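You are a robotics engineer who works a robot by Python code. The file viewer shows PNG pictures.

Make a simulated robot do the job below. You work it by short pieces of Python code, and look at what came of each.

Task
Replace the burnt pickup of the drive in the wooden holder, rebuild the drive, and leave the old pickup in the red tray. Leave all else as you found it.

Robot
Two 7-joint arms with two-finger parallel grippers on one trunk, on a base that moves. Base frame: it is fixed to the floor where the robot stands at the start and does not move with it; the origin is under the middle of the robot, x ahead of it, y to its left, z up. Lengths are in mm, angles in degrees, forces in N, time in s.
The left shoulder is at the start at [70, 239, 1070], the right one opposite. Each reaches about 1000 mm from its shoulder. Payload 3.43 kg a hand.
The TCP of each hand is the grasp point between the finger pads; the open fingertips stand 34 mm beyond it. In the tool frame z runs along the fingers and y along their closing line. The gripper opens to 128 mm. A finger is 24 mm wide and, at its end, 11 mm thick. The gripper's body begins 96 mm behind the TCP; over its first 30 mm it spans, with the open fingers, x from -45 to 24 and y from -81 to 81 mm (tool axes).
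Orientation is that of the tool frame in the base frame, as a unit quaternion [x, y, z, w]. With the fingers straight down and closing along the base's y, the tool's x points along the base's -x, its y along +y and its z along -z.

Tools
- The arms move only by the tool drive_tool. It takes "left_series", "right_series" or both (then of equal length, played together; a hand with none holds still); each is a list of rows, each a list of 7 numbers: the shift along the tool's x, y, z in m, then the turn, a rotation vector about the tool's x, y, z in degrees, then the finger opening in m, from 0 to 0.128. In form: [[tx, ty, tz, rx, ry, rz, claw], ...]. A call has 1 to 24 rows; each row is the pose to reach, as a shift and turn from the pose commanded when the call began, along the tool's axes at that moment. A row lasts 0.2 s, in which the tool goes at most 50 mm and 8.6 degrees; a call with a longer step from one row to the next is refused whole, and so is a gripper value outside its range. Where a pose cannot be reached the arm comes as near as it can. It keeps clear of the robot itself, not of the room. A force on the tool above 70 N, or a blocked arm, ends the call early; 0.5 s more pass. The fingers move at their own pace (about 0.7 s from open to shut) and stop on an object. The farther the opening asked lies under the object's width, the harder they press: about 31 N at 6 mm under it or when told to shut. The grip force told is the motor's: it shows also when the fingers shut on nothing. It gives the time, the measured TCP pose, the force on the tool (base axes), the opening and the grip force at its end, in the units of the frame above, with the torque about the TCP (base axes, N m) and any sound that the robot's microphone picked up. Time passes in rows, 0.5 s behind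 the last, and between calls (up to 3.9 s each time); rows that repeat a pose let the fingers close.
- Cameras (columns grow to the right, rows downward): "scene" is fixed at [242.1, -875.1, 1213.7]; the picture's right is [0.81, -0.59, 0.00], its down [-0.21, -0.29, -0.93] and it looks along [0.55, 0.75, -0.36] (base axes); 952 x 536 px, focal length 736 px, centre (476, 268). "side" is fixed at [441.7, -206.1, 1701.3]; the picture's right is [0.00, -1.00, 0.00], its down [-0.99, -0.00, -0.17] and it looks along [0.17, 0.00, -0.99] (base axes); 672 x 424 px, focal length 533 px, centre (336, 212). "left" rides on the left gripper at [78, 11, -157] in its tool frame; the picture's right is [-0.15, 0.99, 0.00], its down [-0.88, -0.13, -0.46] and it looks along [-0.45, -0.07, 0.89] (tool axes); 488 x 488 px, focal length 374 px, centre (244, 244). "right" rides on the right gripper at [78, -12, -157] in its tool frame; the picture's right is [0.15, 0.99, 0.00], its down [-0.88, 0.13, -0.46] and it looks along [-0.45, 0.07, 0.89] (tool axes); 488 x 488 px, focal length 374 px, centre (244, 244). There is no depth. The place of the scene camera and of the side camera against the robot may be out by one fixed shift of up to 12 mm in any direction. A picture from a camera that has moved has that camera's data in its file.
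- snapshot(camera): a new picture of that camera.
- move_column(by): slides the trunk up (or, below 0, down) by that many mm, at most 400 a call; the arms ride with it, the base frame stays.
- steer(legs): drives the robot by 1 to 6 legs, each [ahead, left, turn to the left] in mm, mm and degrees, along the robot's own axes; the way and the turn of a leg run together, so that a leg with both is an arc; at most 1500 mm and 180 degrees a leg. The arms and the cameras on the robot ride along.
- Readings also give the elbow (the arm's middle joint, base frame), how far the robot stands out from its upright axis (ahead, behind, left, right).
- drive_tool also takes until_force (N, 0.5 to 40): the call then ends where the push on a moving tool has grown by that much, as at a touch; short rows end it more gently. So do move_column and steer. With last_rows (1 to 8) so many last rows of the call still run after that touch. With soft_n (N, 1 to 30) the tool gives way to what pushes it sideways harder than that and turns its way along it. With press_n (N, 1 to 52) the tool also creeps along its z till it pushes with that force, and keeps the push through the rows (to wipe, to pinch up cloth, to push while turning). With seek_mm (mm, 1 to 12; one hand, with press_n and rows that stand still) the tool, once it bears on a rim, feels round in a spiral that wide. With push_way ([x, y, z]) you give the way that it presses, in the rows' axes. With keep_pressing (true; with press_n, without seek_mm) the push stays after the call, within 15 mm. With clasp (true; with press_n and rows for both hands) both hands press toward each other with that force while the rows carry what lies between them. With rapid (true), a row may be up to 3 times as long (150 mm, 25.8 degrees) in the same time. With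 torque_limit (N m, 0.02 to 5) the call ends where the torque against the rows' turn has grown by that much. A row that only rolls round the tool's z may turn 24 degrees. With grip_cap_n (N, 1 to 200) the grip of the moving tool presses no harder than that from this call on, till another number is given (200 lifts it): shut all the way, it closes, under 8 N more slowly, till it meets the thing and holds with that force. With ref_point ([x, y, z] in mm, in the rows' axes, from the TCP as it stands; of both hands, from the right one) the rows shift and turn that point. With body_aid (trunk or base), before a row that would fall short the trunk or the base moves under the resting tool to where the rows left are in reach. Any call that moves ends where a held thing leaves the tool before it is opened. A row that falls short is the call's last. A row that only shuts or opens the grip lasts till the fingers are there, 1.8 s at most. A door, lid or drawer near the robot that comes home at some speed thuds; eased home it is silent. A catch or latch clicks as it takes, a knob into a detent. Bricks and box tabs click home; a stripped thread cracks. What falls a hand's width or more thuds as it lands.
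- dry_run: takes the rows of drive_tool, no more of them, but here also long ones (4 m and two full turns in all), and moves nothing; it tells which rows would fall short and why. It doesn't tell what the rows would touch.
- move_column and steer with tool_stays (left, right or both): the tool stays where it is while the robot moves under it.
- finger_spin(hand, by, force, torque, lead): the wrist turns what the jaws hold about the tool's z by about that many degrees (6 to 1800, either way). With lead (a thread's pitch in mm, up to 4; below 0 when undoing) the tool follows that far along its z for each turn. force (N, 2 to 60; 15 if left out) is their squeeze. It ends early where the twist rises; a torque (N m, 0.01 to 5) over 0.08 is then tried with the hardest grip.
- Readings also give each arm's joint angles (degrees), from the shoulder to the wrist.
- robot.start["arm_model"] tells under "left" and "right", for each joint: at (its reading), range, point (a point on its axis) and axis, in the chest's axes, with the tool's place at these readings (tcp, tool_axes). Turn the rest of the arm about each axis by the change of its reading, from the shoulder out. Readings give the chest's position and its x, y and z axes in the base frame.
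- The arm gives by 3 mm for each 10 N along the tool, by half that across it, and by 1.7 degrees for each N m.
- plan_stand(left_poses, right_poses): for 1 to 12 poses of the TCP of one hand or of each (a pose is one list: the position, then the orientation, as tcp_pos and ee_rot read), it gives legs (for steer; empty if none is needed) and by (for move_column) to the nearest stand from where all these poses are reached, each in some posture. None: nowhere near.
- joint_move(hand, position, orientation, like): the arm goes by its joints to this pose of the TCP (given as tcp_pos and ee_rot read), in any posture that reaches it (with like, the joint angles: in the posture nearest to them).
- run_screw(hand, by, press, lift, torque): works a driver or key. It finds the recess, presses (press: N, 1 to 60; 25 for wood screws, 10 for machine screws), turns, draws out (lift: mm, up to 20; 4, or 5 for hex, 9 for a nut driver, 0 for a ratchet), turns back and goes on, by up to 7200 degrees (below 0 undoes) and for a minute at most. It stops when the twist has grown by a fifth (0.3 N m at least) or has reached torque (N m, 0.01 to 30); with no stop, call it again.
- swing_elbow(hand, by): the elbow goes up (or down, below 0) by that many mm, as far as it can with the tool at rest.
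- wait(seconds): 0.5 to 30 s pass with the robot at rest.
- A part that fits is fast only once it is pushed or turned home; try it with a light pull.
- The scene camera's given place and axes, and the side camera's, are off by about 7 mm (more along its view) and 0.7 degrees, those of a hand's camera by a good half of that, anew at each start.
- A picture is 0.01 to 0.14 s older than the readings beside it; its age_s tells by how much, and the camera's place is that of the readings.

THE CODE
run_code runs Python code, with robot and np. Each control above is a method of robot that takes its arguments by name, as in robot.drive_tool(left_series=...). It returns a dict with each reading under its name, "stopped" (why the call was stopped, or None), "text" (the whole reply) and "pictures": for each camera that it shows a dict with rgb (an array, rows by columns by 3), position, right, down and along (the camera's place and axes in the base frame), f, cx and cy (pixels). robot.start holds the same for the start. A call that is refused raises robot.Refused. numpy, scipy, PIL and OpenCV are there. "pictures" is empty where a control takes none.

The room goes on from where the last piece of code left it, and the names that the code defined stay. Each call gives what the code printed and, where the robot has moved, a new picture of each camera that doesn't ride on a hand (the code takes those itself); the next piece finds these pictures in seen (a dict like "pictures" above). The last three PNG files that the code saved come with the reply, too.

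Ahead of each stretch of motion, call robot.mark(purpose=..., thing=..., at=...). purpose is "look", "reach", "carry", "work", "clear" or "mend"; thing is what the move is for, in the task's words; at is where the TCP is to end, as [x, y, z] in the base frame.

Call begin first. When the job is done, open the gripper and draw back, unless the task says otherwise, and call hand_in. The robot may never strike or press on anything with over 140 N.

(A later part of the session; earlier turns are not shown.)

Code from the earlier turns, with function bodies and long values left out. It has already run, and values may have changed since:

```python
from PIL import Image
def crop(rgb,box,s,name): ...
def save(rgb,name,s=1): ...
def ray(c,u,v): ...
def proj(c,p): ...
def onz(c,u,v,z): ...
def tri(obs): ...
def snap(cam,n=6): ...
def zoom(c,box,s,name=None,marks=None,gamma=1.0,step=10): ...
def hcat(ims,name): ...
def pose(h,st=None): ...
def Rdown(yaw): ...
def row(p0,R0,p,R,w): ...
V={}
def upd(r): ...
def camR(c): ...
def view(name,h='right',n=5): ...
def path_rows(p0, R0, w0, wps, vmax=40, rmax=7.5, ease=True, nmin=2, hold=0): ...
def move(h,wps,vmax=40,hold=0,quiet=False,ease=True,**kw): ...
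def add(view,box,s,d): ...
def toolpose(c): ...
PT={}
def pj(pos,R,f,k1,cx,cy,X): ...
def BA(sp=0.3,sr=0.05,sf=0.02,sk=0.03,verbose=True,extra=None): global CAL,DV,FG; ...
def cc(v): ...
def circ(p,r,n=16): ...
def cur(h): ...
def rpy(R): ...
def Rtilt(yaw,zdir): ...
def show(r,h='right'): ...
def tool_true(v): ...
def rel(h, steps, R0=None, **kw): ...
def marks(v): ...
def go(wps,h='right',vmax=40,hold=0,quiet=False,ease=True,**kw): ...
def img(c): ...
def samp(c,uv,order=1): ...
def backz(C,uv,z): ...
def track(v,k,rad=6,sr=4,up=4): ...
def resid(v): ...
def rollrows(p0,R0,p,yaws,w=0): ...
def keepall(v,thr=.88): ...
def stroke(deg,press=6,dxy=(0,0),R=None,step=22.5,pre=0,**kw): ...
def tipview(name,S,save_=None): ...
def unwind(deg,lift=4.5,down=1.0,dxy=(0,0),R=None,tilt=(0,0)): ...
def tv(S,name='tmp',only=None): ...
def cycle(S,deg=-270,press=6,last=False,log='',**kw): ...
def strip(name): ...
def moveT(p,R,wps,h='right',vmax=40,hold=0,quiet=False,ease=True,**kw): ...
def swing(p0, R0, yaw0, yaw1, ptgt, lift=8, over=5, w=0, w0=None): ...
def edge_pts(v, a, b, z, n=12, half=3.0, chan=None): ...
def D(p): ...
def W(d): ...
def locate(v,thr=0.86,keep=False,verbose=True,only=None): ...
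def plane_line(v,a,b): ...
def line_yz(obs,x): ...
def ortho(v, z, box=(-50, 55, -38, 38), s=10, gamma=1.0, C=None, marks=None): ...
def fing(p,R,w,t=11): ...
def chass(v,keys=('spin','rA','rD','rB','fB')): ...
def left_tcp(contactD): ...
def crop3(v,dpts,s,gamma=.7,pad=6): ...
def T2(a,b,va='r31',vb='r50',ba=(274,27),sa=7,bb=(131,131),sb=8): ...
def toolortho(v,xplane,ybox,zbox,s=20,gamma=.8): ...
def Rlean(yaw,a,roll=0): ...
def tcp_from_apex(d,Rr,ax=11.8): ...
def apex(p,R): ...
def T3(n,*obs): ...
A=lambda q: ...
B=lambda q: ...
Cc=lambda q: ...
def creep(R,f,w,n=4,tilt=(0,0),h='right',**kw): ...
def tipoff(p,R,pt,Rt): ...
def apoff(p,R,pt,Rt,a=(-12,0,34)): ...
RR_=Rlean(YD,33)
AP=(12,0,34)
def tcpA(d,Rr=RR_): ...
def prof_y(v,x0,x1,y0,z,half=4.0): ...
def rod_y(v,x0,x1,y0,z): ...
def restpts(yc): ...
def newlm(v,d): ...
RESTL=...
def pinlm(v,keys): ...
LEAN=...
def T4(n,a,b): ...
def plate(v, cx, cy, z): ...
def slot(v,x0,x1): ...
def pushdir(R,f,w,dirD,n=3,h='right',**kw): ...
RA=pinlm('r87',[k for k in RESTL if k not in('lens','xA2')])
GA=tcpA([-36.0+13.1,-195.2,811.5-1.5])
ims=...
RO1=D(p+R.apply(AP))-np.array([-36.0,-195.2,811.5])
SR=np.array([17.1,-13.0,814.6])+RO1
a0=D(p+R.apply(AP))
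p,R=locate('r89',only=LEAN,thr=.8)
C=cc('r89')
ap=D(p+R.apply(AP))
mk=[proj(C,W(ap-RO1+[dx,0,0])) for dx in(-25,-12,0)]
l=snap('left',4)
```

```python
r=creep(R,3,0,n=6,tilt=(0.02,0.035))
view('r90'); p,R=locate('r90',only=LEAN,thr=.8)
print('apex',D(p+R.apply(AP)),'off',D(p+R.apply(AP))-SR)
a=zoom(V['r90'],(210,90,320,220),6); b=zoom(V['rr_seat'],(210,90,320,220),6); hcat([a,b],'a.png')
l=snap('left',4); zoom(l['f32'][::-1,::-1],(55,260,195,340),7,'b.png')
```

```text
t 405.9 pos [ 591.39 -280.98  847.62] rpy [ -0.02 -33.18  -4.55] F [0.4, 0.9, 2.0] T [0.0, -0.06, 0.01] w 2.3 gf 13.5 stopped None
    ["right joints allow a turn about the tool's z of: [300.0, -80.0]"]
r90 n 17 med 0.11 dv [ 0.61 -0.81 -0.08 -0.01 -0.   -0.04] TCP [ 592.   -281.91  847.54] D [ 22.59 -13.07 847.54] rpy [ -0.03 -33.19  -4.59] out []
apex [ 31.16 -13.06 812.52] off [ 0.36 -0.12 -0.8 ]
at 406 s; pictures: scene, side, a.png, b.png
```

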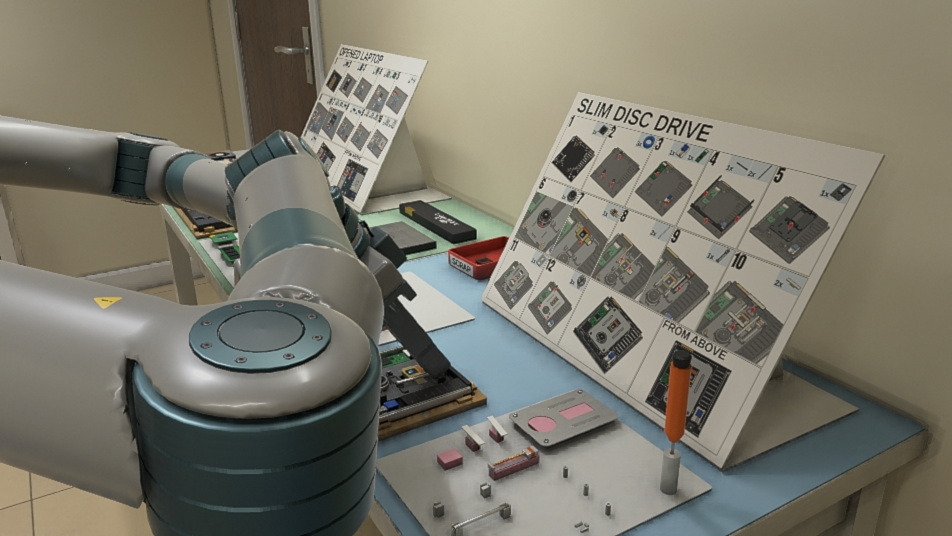

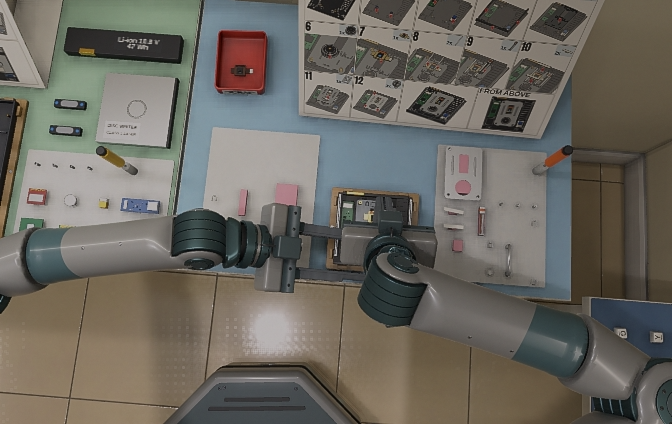

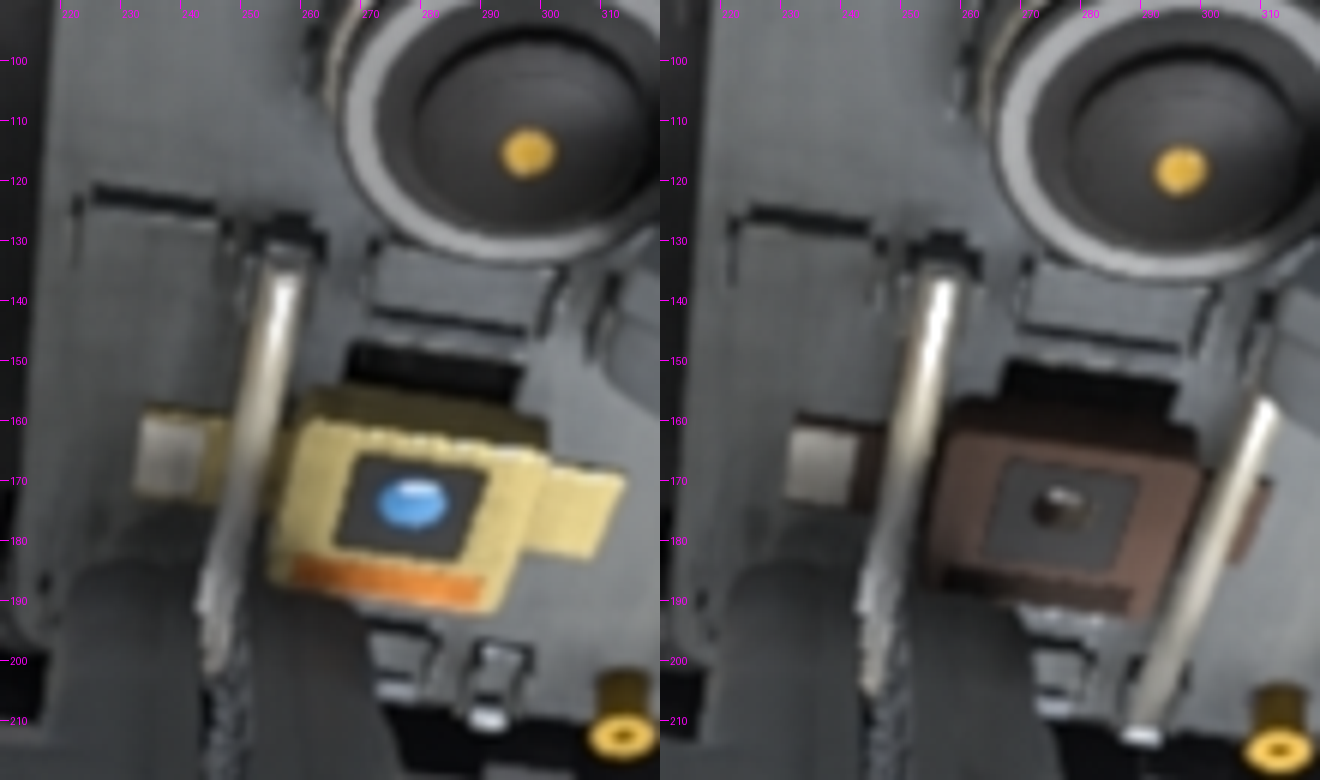

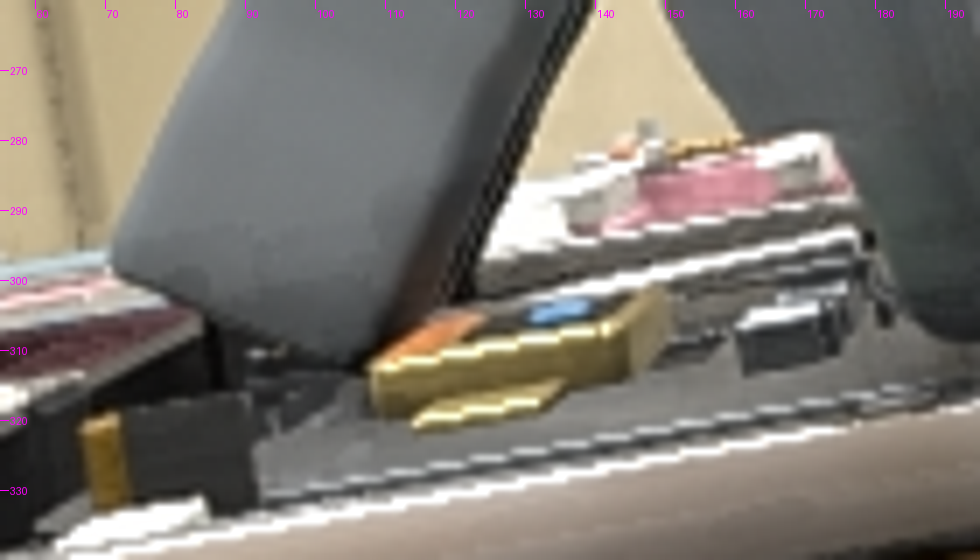

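```python
def rodend(v,cx,cy,cz):
    C=cc(v); xs=np.arange(cx-30,cx-18,.1)
    uv=proj(C,np.array([W([x,cy,cz+1.45]) for x in xs])); I=samp(V[v],uv[None])[0].mean(-1)
    g=np.gradient(I); return round(xs[g.argmax()]-cx,2), np.round(I[::8]).astype(int)
print('pad',rodend('ra_grip',-36,-195.2,811.5))
print('pad',rodend('r88',-36,-195.2,811.5))
for v in ['r68','r69','rr_seat','r90']:
    print(v,rodend(v,17.1,-13,814.6),rod_y(v,-4,4,-13,814.6), rod_y(v,18,26,-13,814.6))
print(plate('r90',15.4,0.3,816.4), plate('r89',15.4,0.3,816.4))
chass('r90')
print([k for k in V if k.startswith('l')])
a=ortho('r90',815.5,box=(-16,30,-24,24),s=14); b=ortho('r69',815.5,box=(-16,30,-24,24),s=14); hcat([a,b],'a.png')
```

```text
pad (np.float64(-25.1), array([117, 124, 131, 160, 184, 191, 205, 240, 248, 250, 236, 239, 248, 241, 227]))
pad (np.float64(-25.1), array([112, 118, 124, 151, 170, 179, 203, 227, 225, 239, 236, 221, 224, 240, 226]))
r68 (np.float64(-24.6), array([103,  52,  30,  34,  66, 112, 139, 243, 254, 251, 251, 250, 251, 249, 245])) (np.float64(-12.97), np.float64(1.35)) (np.float64(-13.17), np.float64(2.85))
r69 (np.float64(-25.1), array([ 93,  39,  28,  32,  53,  79, 139, 231, 248, 248, 247, 245, 244, 243, 245])) (np.float64(-13.0), np.float64(1.3)) (np.float64(-13.27), np.float64(2.85))
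rr_seat (np.float64(-24.8), array([ 90,  37,  29,  34,  58,  80, 146, 239, 253, 255, 255, 255, 255, 254, 254])) (np.float64(-12.87), np.float64(1.35)) (np.float64(-13.07), np.float64(3.25))
r90 (np.float64(-23.7), array([ 71,  30,  26,  27,  52,  80,  74,  95, 166, 209, 241, 240, 236, 237, 237])) (np.float64(-12.8), np.float64(1.3)) (np.float64(-13.05), np.float64(3.1))
(array([ 15.4 ,   0.28, 816.4 ]), np.float64(-0.18383768574367668), (np.float64(11.784746583767738), np.float64(10.703789067743381))) (array([ 15.41,   0.35, 816.4 ]), np.float64(0.024180113557414888), (np.float64(11.736609859150983), np.float64(10.704584386806603)))
   chassis: spin [-1.32  0.31]
['l0', 'l1', 'l2', 'l3', 'l4']
at 406 s; pictures: a.png
```

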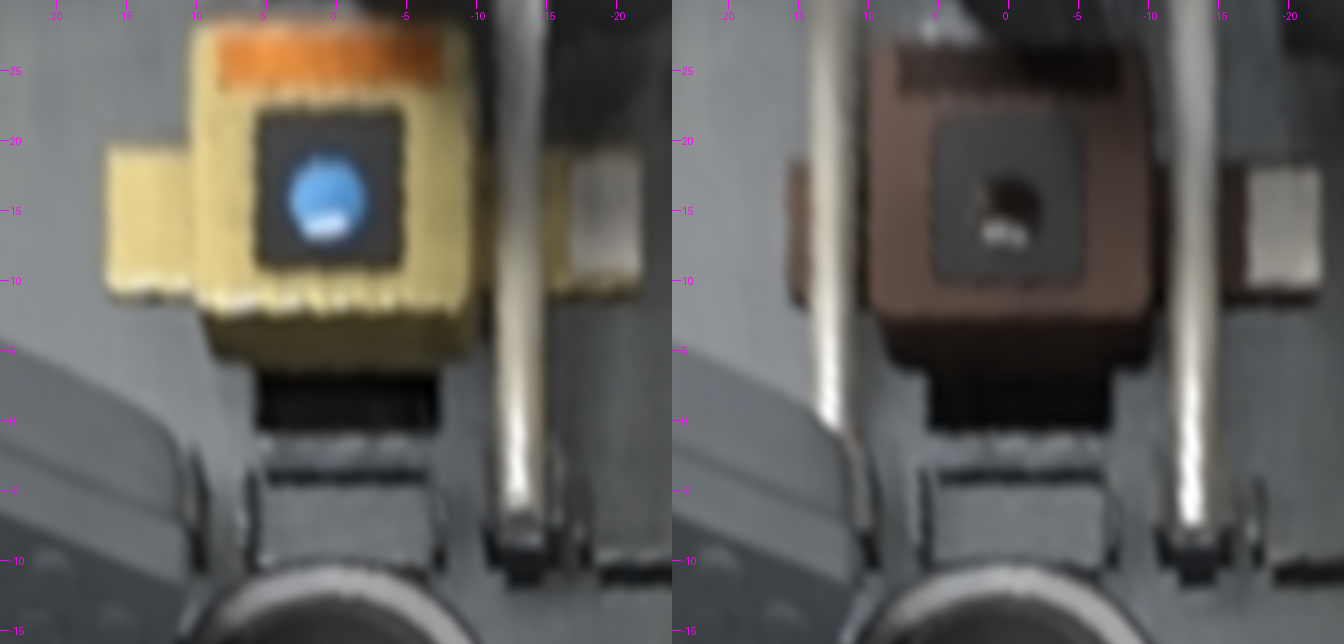

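```python
for v in ['r68','r69','rr_seat','r73','r74','rl_seat','r78','r79','np_seat','np_rel','r89','r90']:
    try: 
        q=plate(v,15.4,0,816.4); print(v,np.round(q[0],2),round(q[1],2),np.round(q[2],2), rpy(tool_true(v)[1]))
    except Exception as e: print(v,e)
l=snap('left',8)
a=zoom(V['l4']['f32'][::-1,::-1],(85,275,195,335),11); b=zoom(l['f32'][::-1,::-1],(85,275,195,335),11)
o=Image.new('RGB',(a.width,a.height*2)); o.paste(a,(0,0)); o.paste(b,(0,a.height)); o.save('a.png')
print(V['l4']['position'],l['position'])
sc=snap('scene',8); zoom(sc,(375,350,455,410),12,'b.png')
```

```text
r68 [ 15.87  -0.28 816.4 ] 0.23 [13.35 11.25] [  0.11 -32.59  -4.78]
r69 [ 15.35  -0.14 816.4 ] 0.9 [13.77 11.15] [  0.16 -32.48  -4.81]
rr_seat [ 15.4   -0.35 816.4 ] 0.13 [13.42 11.3 ] [  0.13 -32.59  -4.81]
r73 [ 15.15  -0.4  816.4 ] -0.52 [13.41 11.14] [ -0.07 -33.07  -4.69]
r74 [ 15.52  -0.41 816.4 ] 0.29 [12.75 11.13] [ -0.14 -33.12  -4.68]
rl_seat [ 15.42   0.34 816.4 ] -2.66 [11.86 11.05] [ -0.08 -33.22  -4.76]
r78 [ 15.65   0.47 816.4 ] -2.93 [11.37 10.86] [ -0.37 -14.14  -5.16]
r79 [ 15.35   0.4  816.4 ] -0.96 [11.65 10.92] [ -0.31 -14.07  -5.14]
np_seat [ 15.36   0.32 816.4 ] -0.08 [11.55 10.52] [ 0.1   0.14 -5.07]
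np_rel [ 15.42   0.33 816.4 ] -0.4 [11.58 10.55] [ 0.05  0.2  -5.07]
r89 [ 15.41   0.35 816.4 ] 0.05 [11.73 10.7 ] [ -0.04 -33.04  -4.55]
r90 [ 15.41   0.28 816.4 ] -0.17 [11.79 10.7 ] [ -0.03 -33.19  -4.59]
[546.6 -49.  849.6] [547.4 -48.7 847.7]
at 406 s; pictures: a.png, b.png
```

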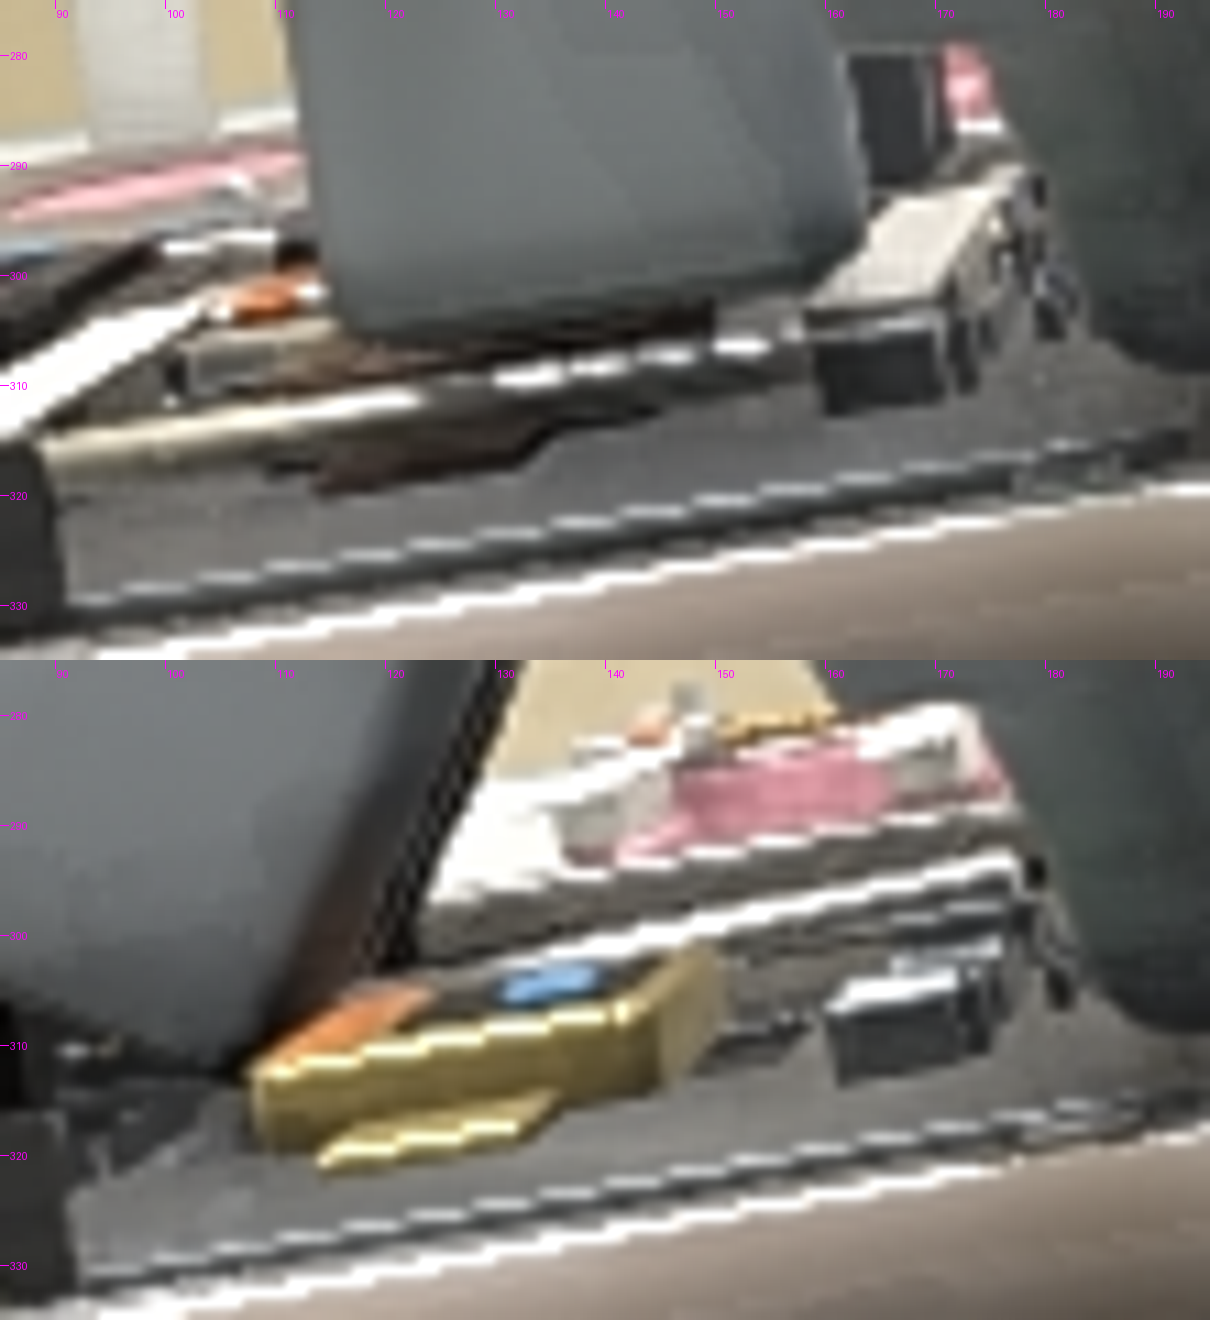

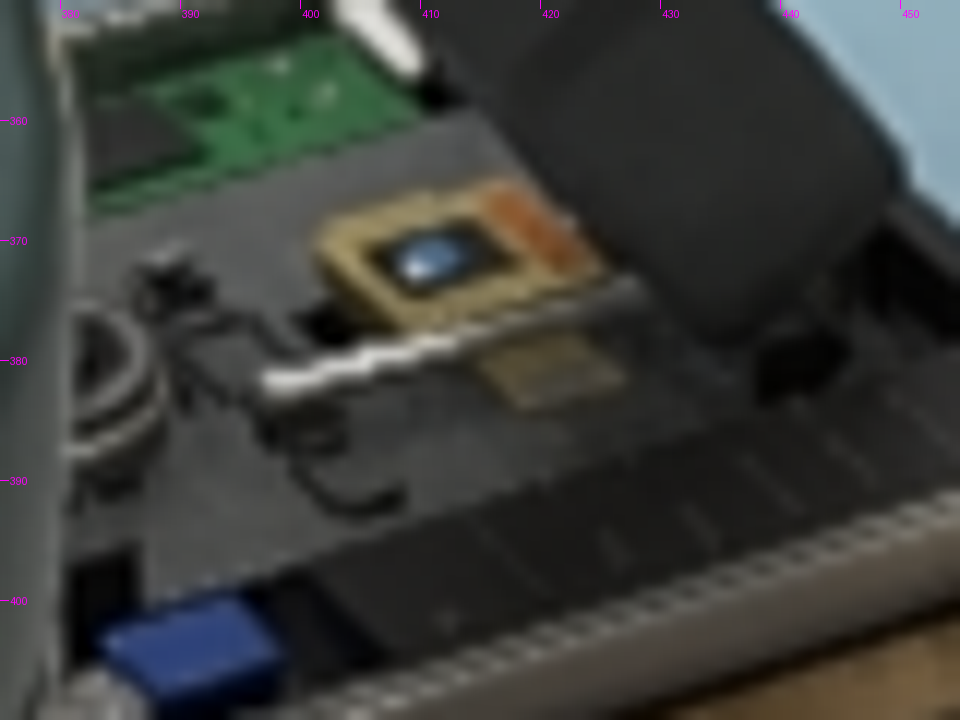

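```python
vl=view('l5','left',10)
C=cc('l5')
def fl(uv): return np.array([487,487])+1-np.array(uv)
pts={'rodR_top_front':(-7.9,-13,816.1),'rodR_top_mid':(10,-13,816.1),'rodR_top_25':(25,-13,816.1),'pk_LR':(27.4,10.3,816.2),'pk_LF':(7.5,10.3,816.2),'pk_RF':(7.5,-9.7,816.2),'lens':(15.4,0.3,816.8),'bossB':tuple(D(PT['bossB'])),'rodL_front':(-7.9,12.8,816.1),'rodL_25':(25,12.8,816.1)}
mk=[]
for k,q in pts.items():
    uv=fl(proj(C,W(q))); print(k,np.round(uv,1)); mk.append(uv)
zoom(vl['f32'][::-1,::-1],(60,275,195,335),10,'a.png',marks=mk)
I=vl['f32'][::-1,::-1].mean(-1)
for u in range(126,180,6): print(u,np.round(I[288:306,u]).astype(int))
```

```text
rodR_top_front [169.7 297.6]
rodR_top_mid [140.1 302.6]
rodR_top_25 [114.9 306.9]
pk_LR [ 98.7 315.5]
pk_LF [135.9 309.1]
pk_RF [143.1 302.7]
lens [125.5 307.1]
bossB [ 62.9 323.7]
rodL_front [163.8 305.3]
rodL_25 [101.8 315.9]
126 [ 26  99 177 255 255 255 255 241 225 124  92  91  88  70  51 123 123  79]
132 [254 244 254 254 254 254 235 237 110  79  85  84  55 118 232 140 187 176]
138 [152 168 170 169 125 123 252 132  96  97  82  80 224 255 155 179 141  65]
144 [184 198 199 221 176 249 133  88  96  88 128 255 255 146  68 120 154 154]
150 [154 163 151 157 252 147  98  84  78 151 255 255 112 100 141 119 116 115]
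156 [172 182 164 253 124  85  91  80 166 255 153  77  91  64 119 117 113  88]
162 [161 165 216 103  96  89  80 177 255 135  89 119  63 108 102 113 224 255]
168 [126 249 117  90  87  92 194 243 105  83 159  70  51 104 147 165 254 180]
174 [225 135  82  80 160 255 156  70  90 157  66  54 135 197 114 103  84  74]
at 406 s; pictures: a.png
```

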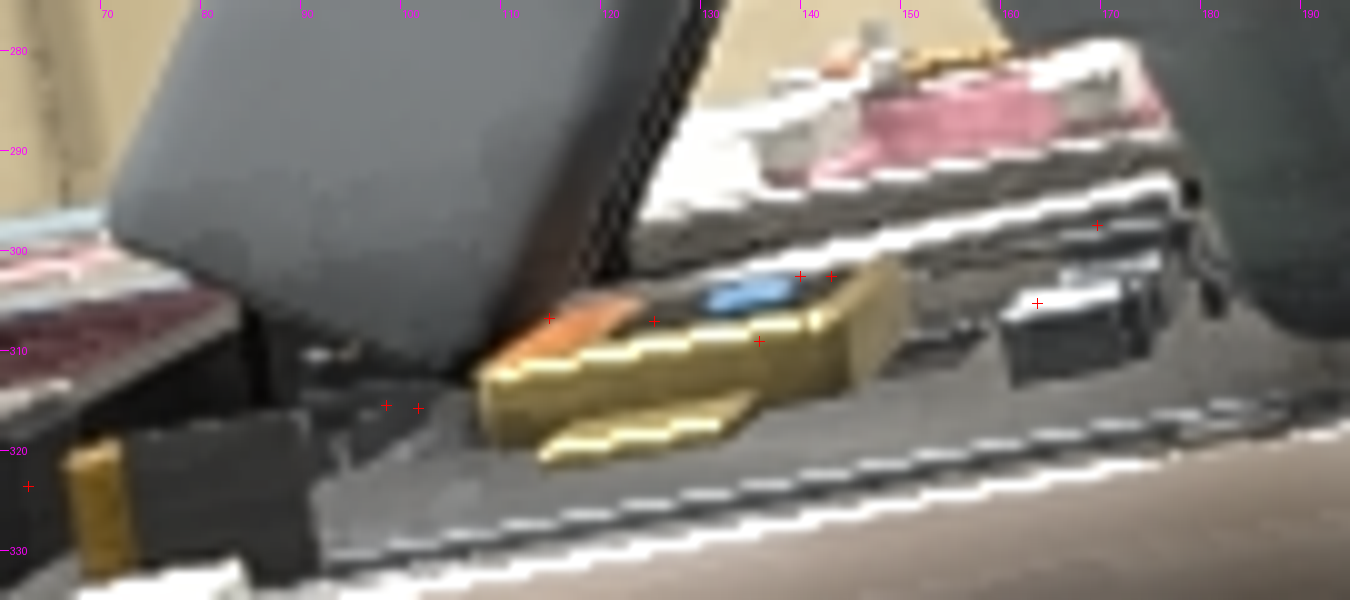

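```python
r=pushdir(R,2,0,[1,0,-0.15],n=2)
view('r91'); p,R=locate('r91',only=LEAN,thr=.8)
print('apex',D(p+R.apply(AP)),'off',D(p+R.apply(AP))-SR, rodend('r91',17.1,-13,814.6)[0])
def ltop(name='l6'):
    vl=view(name,'left',8); I=vl['f32'][::-1,::-1].mean(-1)
    zoom(vl['f32'][::-1,::-1],(60,275,195,335),10,'b.png'); return I
I=ltop()
zoom(V['r91'],(210,90,320,220),6,'a.png')
```

```text
t 406.6 pos [ 592.72 -281.43  848.6 ] rpy [ -0.03 -32.95  -4.57] F [-0.9, -0.1, 1.8] T [-0.01, -0.01, 0.04] w 2.3 gf 13.8 stopped None
    ["right joints allow a turn about the tool's z of: [300.0, -70.0]"]
r91 n 17 med 0.13 dv [-0.15 -0.42 -1.1  -0.   -0.02 -0.  ] TCP [ 592.6  -281.87  847.55] D [ 23.19 -12.98 847.55] rpy [ -0.03 -32.97  -4.58] out []
apex [ 31.62 -12.97 812.5 ] off [ 0.82 -0.03 -0.82] -23.1
at 407 s; pictures: scene, side, b.png, a.png
```

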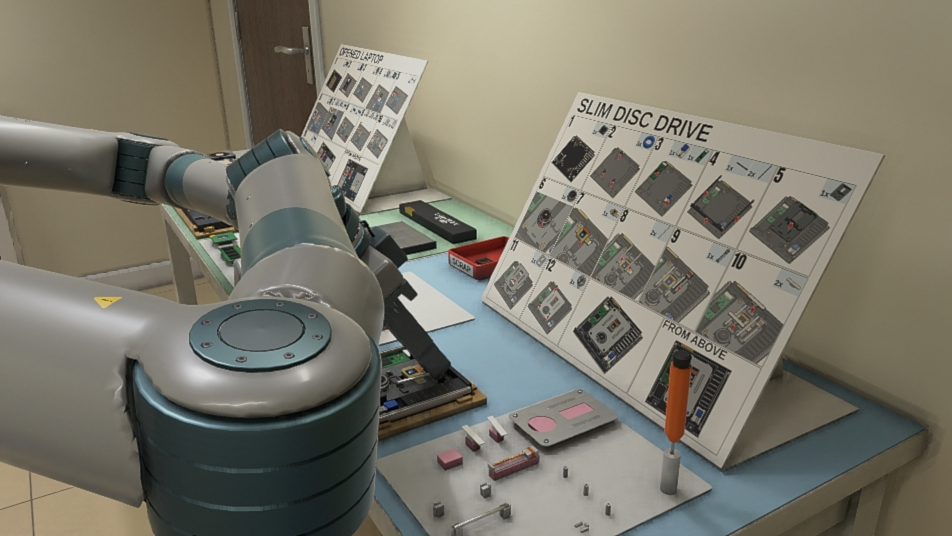

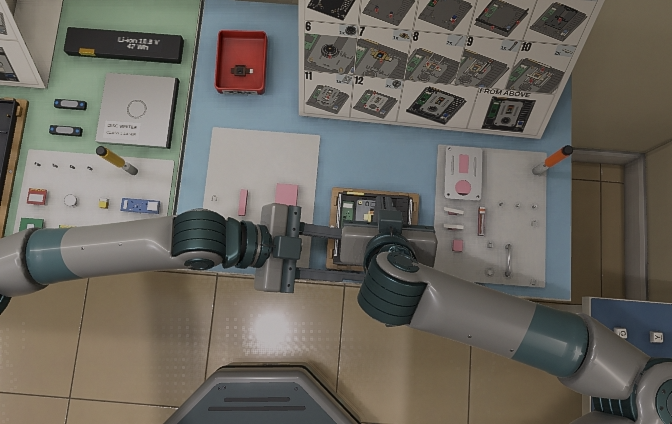

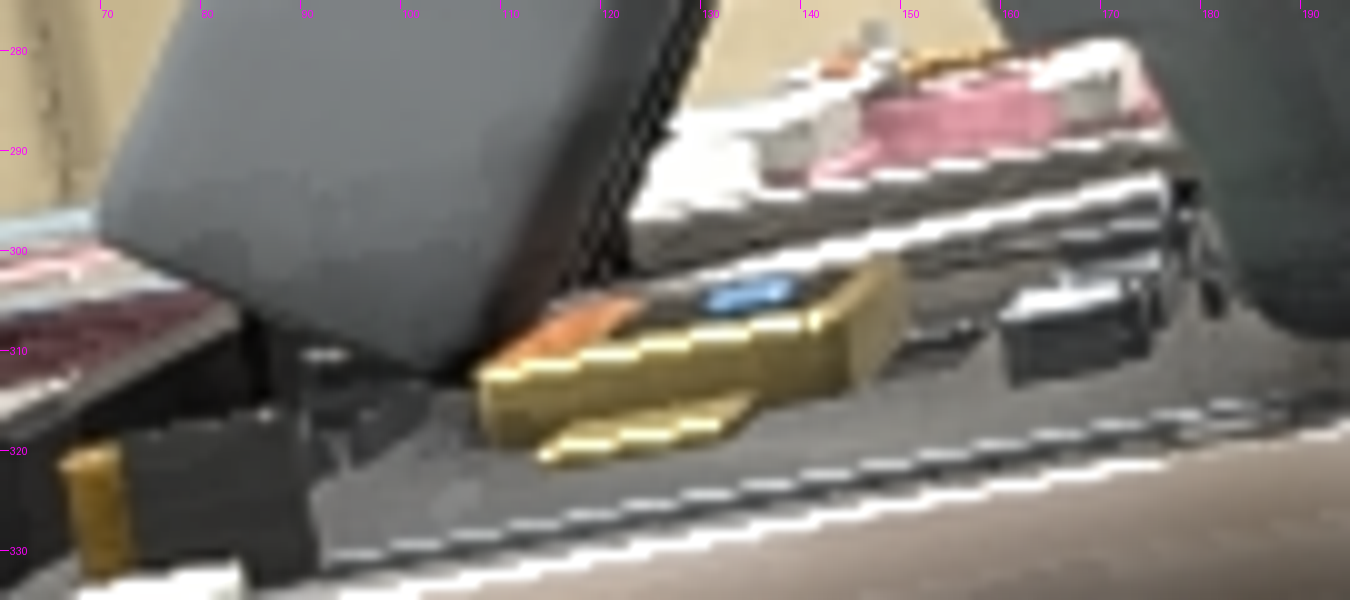

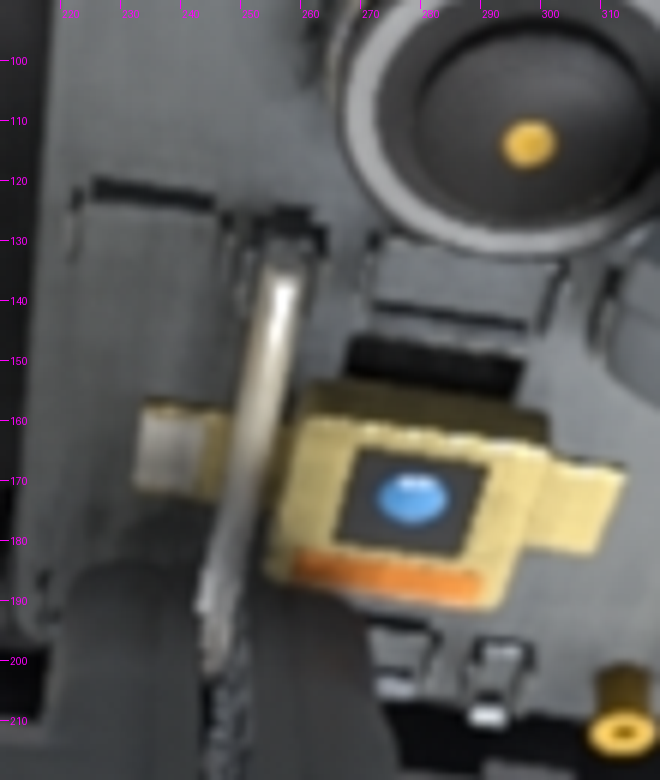

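```python
robot.mark(purpose='clear',thing='first guide rod',at=[float(x) for x in p+[0,0,1]])
r=rel('right',[([0,0,0.3],7),([0,0,0.6],8.5)],R0=R)
view('r92'); p,R=locate('r92',only=LEAN,thr=.8)
print('apex',D(p+R.apply(AP)), rodend('r92',17.1,-13,814.6)[0],rod_y('r92',-4,4,-13,814.6), rod_y('r92',18,26,-13,814.6)); print(plate('r92',15.4,.3,816.4))
I=ltop()
zoom(V['r92'],(210,90,320,220),6,'a.png')
```

```text
t 407.9 pos [ 593.5  -281.77  847.91] rpy [ -0.04 -33.07  -4.69] F [-1.0, 0.7, 2.1] T [0.03, 0.0, 0.02] w 9.9 gf 0.4 stopped None
    ["right joints allow a turn about the tool's z of: [300.0, -70.0]"]
r92 n 16 med 0.19 dv [-0.11  0.24 -0.57  0.02  0.02 -0.05] TCP [ 593.36 -281.62  847.29] D [ 23.92 -12.67 847.29] rpy [ -0.02 -33.04  -4.75] out ['zk2']
apex [ 32.4  -12.67 812.24] -24.8 (np.float64(-12.95), np.float64(1.3)) (np.float64(-13.32), np.float64(2.45))
(array([ 15.4 ,   0.26, 816.4 ]), np.float64(-0.04742414020441376), (np.float64(11.770584322240289), np.float64(10.704693649875207)))
at 408 s; pictures: scene, side, b.png, a.png
```

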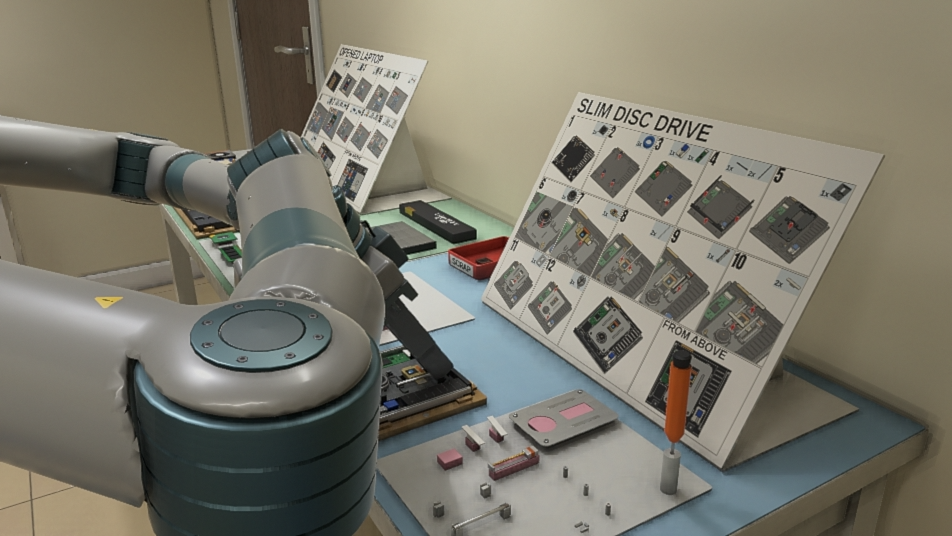

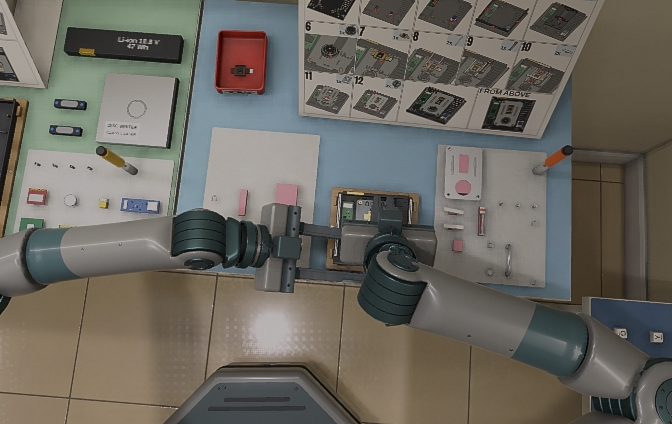

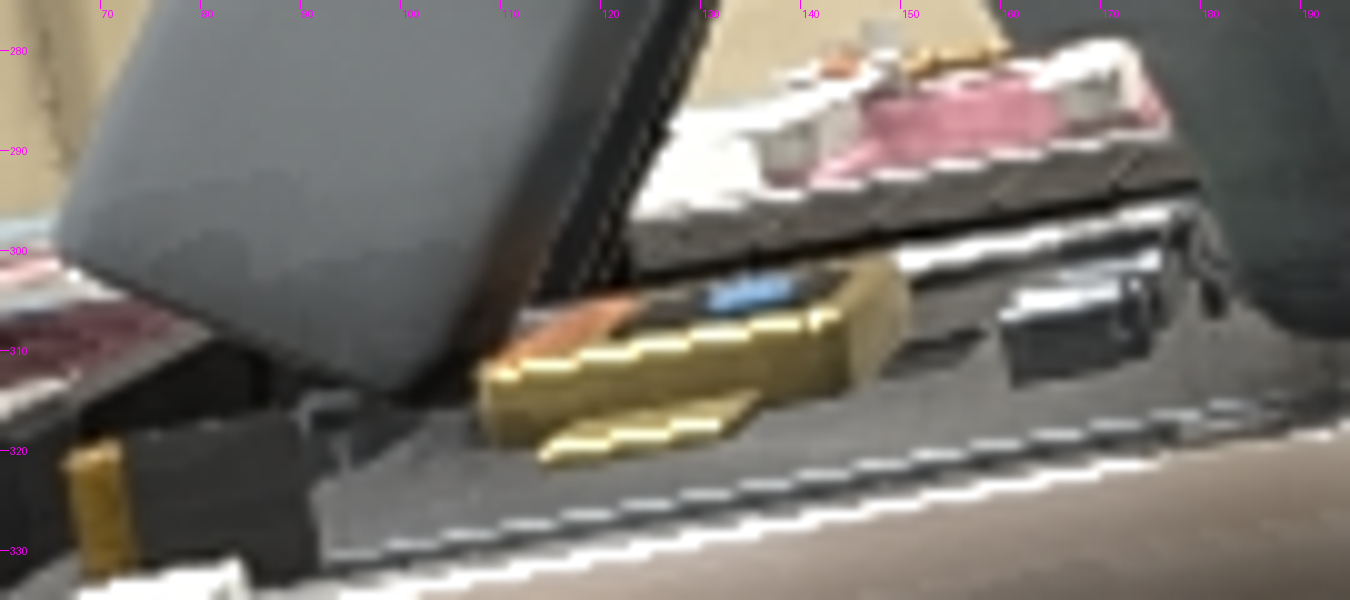

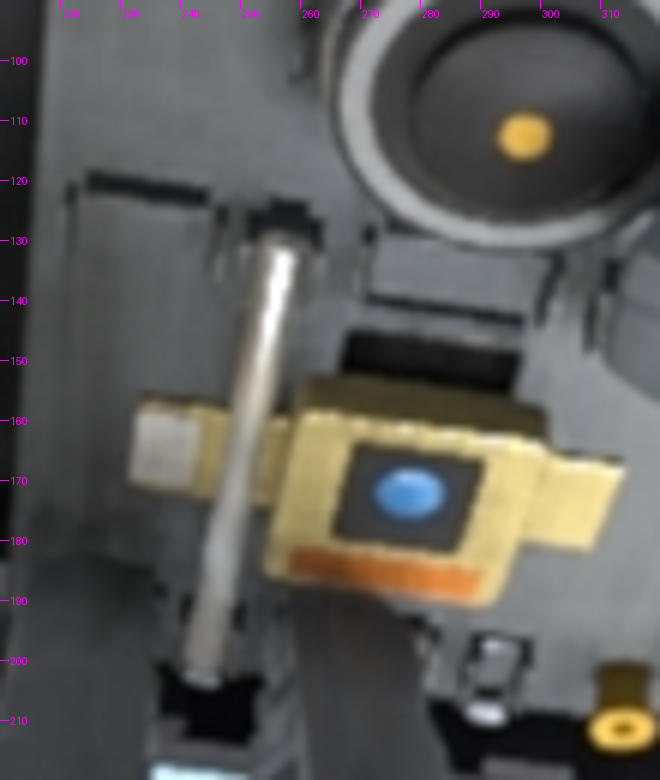

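```python
p92,R92=p,R
for v,L in [('rr_pad',RA),('rr_rel',RA),('rl_pad',RESTL),('rl_rel',RESTL),('rl_pad',RA),('ra_grip',RESTL),('r88',RESTL),('ra_grip',RA)]:
    old=DV.get(v); old=None if old is None else old.copy()
    p0,R0=tool_true(v)
    pp,Rr=locate(v,only=L,thr=.8,verbose=False)
    print(v,L[0],'apex',np.round(D(pp+Rr.apply(AP)),2),'was',np.round(D(p0+R0.apply(AP)),2),rpy(Rr),V[v]['w'],'endA',rodend(v,-36,-195.2,811.5)[0],'endB',rodend(v,-35.8,-225.7,811.4)[0])
    if old is None: DV.pop(v,None)
    else: DV[v]=old
ims=[zoom(V[v],(225,105,285,215),6) for v in ['rr_seat','rr_pad','ra_grip','r89','rl_seat','rl_pad']]
hcat(ims,'a.png')
```

```text
rr_pad xA1_r87 apex [ -23.3  -225.67  808.74] was [ -23.29 -225.71  808.68] [  0.18 -32.68  -4.9 ] 2.1 endA -27.7 endB -24.5
rr_rel xA1_r87 apex [ -22.65 -225.38  807.15] was [ -22.67 -225.37  807.12] [  0.16 -32.65  -4.89] 8.5 endA -21.5 endB -24.7
rl_pad xA1 apex [ -24.76 -195.06  809.39] was [ -24.76 -195.06  809.39] [ -0.14 -32.69  -4.7 ] 2.6 endA -25.3 endB -26.8
rl_rel xA1 apex [ -25.37 -195.19  808.6 ] was [ -25.29 -195.13  808.53] [  0.05 -32.56  -4.76] 8.5 endA -25.4 endB -28.6
rl_pad xA1_r87 apex [ -24.75 -195.13  809.36] was [ -24.76 -195.06  809.39] [ -0.17 -32.7   -4.67] 2.6 endA -25.3 endB -26.8
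ra_grip xA1 apex [ -22.32 -195.08  810.26] was [ -22.3  -195.13  810.22] [  0.04 -32.92  -4.56] 2.3 endA -25.0 endB -24.5
r88 xA1 apex [ -22.13 -194.76  810.05] was [ -22.16 -194.77  810.07] [ -0.07 -32.94  -4.51] 8.7 endA -25.0 endB -24.4
ra_grip xA1_r87 apex [ -22.3  -195.13  810.22] was [ -22.3  -195.13  810.22] [  0.02 -32.98  -4.53] 2.3 endA -25.1 endB -24.6
at 408 s; pictures: none, as the robot has not moved
```

```python
p,R=p92,R92
RB=np.array([-36.1,-225.65,811.75]); GB=RB+[13.1,0,-1.45]
a0=D(p+R.apply(AP))
robot.mark(purpose='reach',thing='second guide rod',at=[float(x) for x in tcpA(GB)])
r=moveT(p,R,[(tcpA(a0+[0,0,8]),R,8.5,5),(tcpA(a0+[-2,-6,28]),RR_,9,15),(tcpA(GB+[4,22,30]),RR_,9,34),(tcpA(GB+[0,0,16]),RR_,9,18),(tcpA(GB+[0,0,0.6]),RR_,9,6)],hold=1)
view('r93'); p,R=locate('r93',only=RESTL+RA,thr=.8)
print('apex',D(p+R.apply(AP)),'off',D(p+R.apply(AP))-GB,rodend('r93',-35.8,-225.7,811.4)[0])
zoom(V['r93'],(190,90,340,230),6,'a.png')
I=ltop()
```

```text
t 411.3 pos [ 519.29 -488.74  846.82] rpy [  0.   -32.99  -4.68] F [0.0, -0.1, -0.7] T [0.01, -0.01, 0.0] w 9.8 gf 0.1 stopped None
    ["right joints allow a turn about the tool's z of: [300.0, -40.0]"]
r93 n 19 med 0.27 dv [ 0.75 -1.12 -0.62  0.03 -0.01  0.02] TCP [ 520.05 -489.75  846.21] D [ -31.63 -226.23  846.21] rpy [  0.03 -32.99  -4.68] out ['xB1_r87']
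apex [ -23.18 -226.19  811.16] off [-0.18 -0.54  0.86] -24.7
at 411 s; pictures: scene, side, a.png, b.png
```

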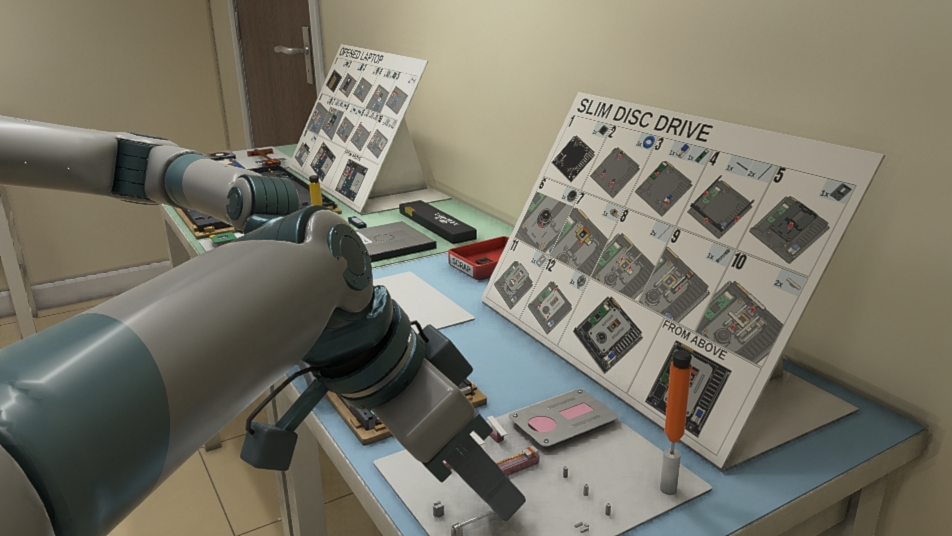

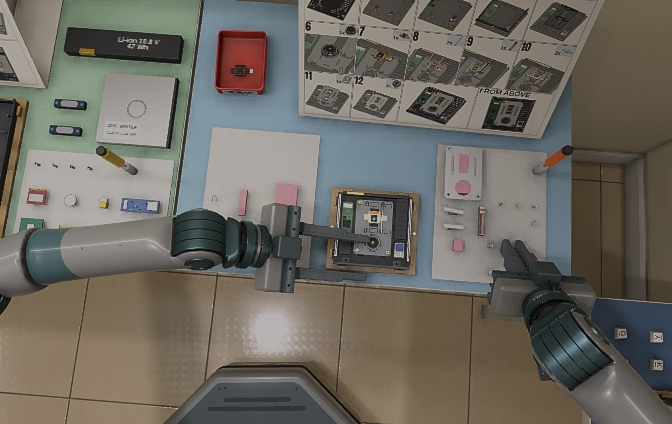

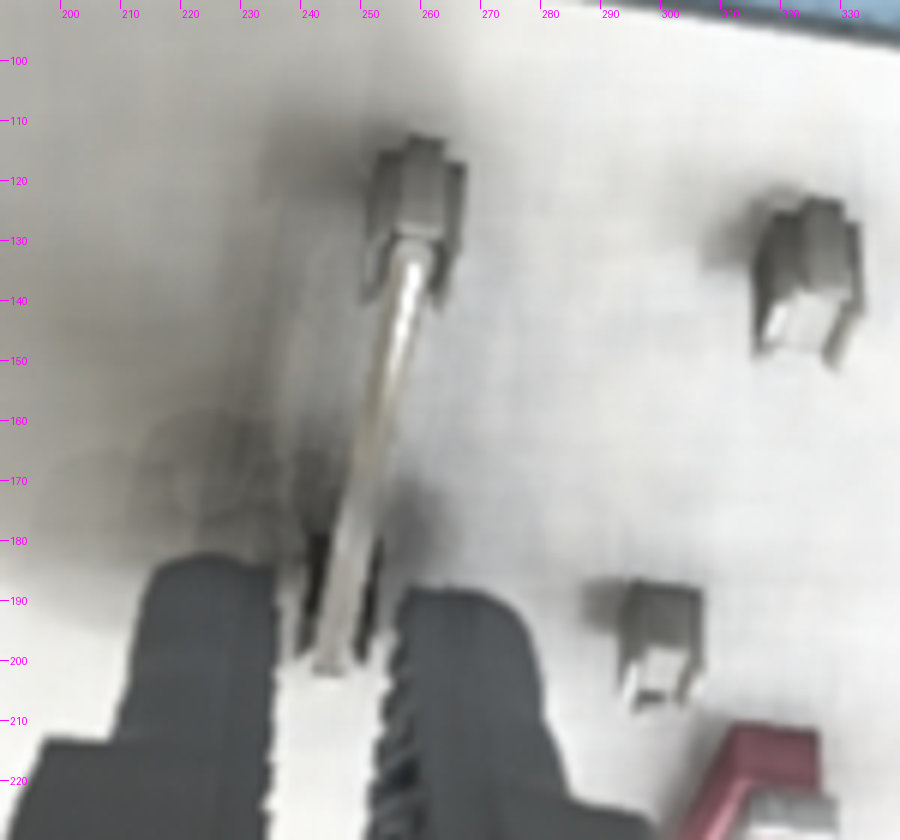

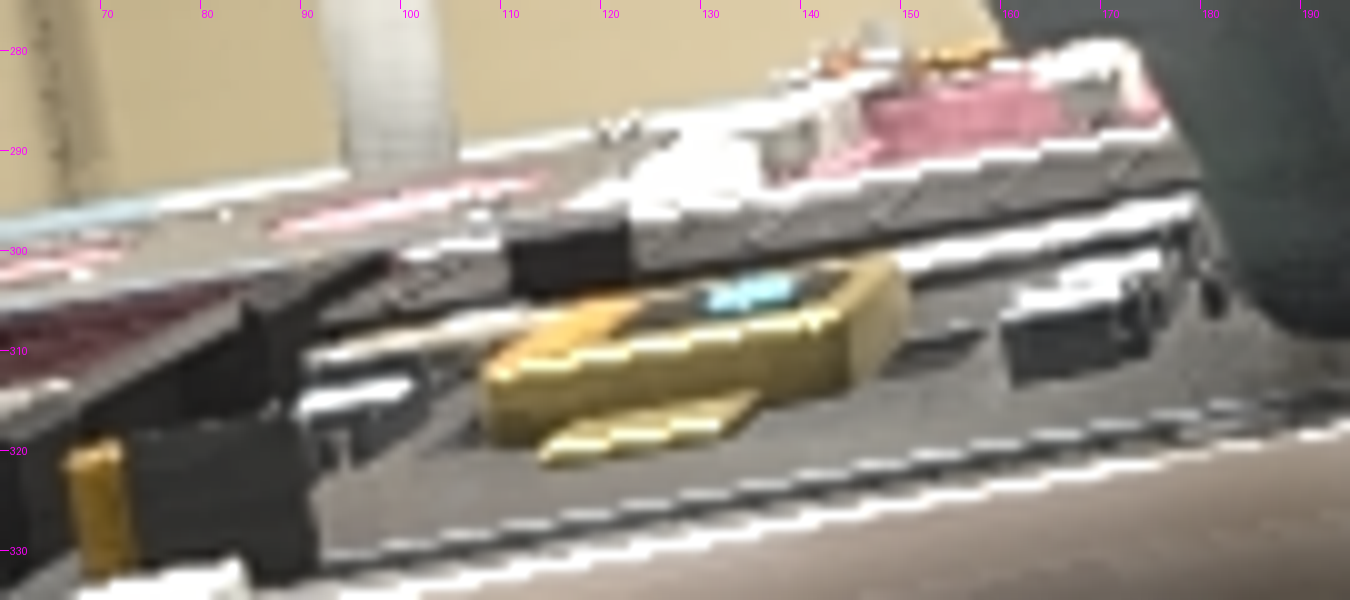

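```python
r=creep(R,3,9,n=1,tilt=(0.1,0.4))
view('r94'); p,R=locate('r94',only=RESTL+RA,thr=.8)
off=D(p+R.apply(AP))-GB; print('off',off)
if abs(off[2])<0.45 and abs(off[0])<0.6:
    r=rel('right',[([0,0,0],0)]*5,R0=R,grip_cap_n=12,soft_n=1.5)
    view('rb_grip'); p,R=locate('rb_grip',only=RESTL+RA,thr=.8)
    print('apex',D(p+R.apply(AP)),'rel',D(p+R.apply(AP))-RB,rodend('rb_grip',-35.8,-225.7,811.4)[0])
    zoom(V['rb_grip'],(190,90,340,230),6,'a.png')
```

```text
t 411.9 pos [ 520.59 -489.24  844.11] rpy [  0.05 -32.99  -4.69] F [0.6, 0.2, 0.2] T [-0.02, 0.01, 0.03] w 9.8 gf 0.1 stopped None
    ["right joints allow a turn about the tool's z of: [300.0, -40.0]"]
r94 n 20 med 0.14 dv [-0.68  0.34  0.29 -0.01 -0.03  0.03] TCP [ 519.96 -488.83  844.48] D [ -31.8  -225.32  844.48] rpy [  0.04 -33.02  -4.66] out ['xE']
off [-0.34  0.38 -0.87]
at 412 s; pictures: scene, side
```

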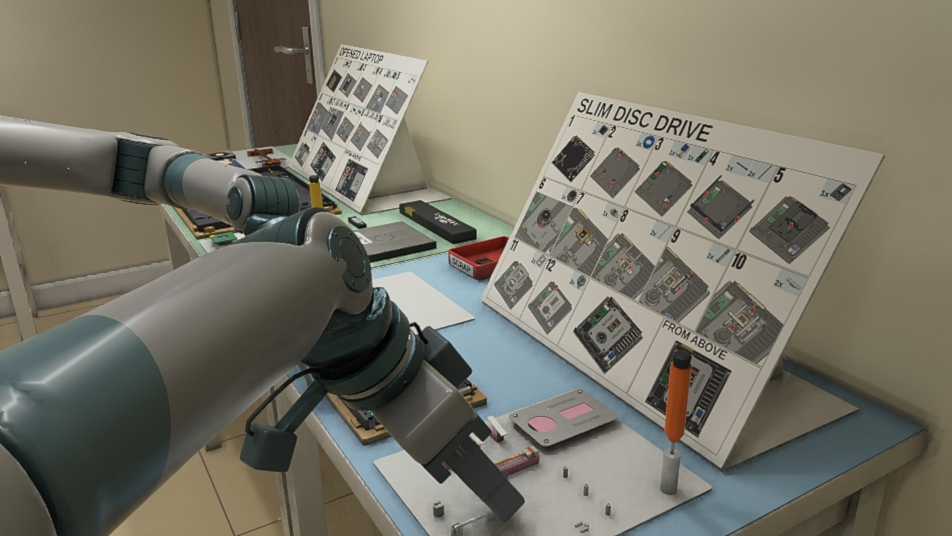

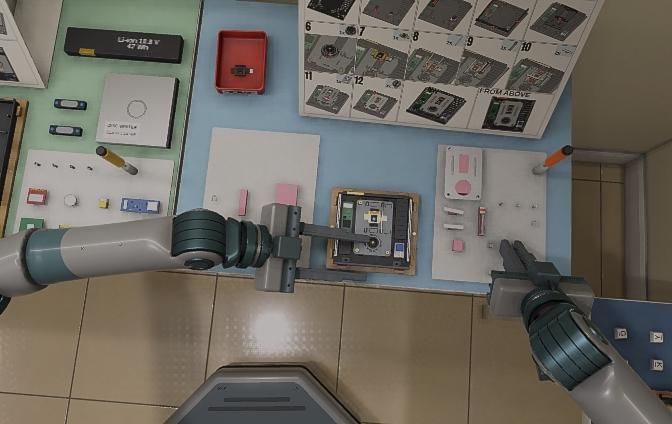

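```python
r=pushdir(R,1.5,9,[0.5,-0.35,0.8],n=1)
view('r95'); p,R=locate('r95',only=RESTL+RA,thr=.8)
off=D(p+R.apply(AP))-GB; print('off',off)
x0,z0=30.2+off[0],813.15+off[2]; print('boss',z0+(37.4-x0)*.649-817.45,'pickup',x0-.649*(816.4-z0)-27.4)
if z0+(37.4-x0)*.649>817.3 and x0-.649*(816.4-z0)>27.6 and off[2]<0.5:
    r=rel('right',[([0,0,0],0)]*5,R0=R,grip_cap_n=12,soft_n=1.5)
    view('rb_grip'); p,R=locate('rb_grip',only=RESTL+RA,thr=.8)
    print('apex',D(p+R.apply(AP)),'rel',D(p+R.apply(AP))-RB,rodend('rb_grip',-35.8,-225.7,811.4)[0])
    zoom(V['rb_grip'],(190,90,340,230),6,'a.png')
```

```text
t 412.2 pos [ 520.55 -489.17  843.95] rpy [  0.06 -32.96  -4.68] F [-0.3, 0.2, 0.7] T [0.02, 0.0, 0.0] w 9.8 gf 0.1 stopped None
    ["right joints allow a turn about the tool's z of: [300.0, -40.0]"]
r95 n 20 med 0.13 dv [-0.71  0.24  0.4   0.01 -0.02  0.04] TCP [ 519.87 -488.8   844.4 ] D [ -31.89 -225.29  844.4 ] rpy [  0.08 -32.98  -4.65] out ['xE']
off [-0.45  0.43 -0.95]
boss -0.2896979413714007 pickup -0.373756076379685
at 412 s; pictures: scene, side
```

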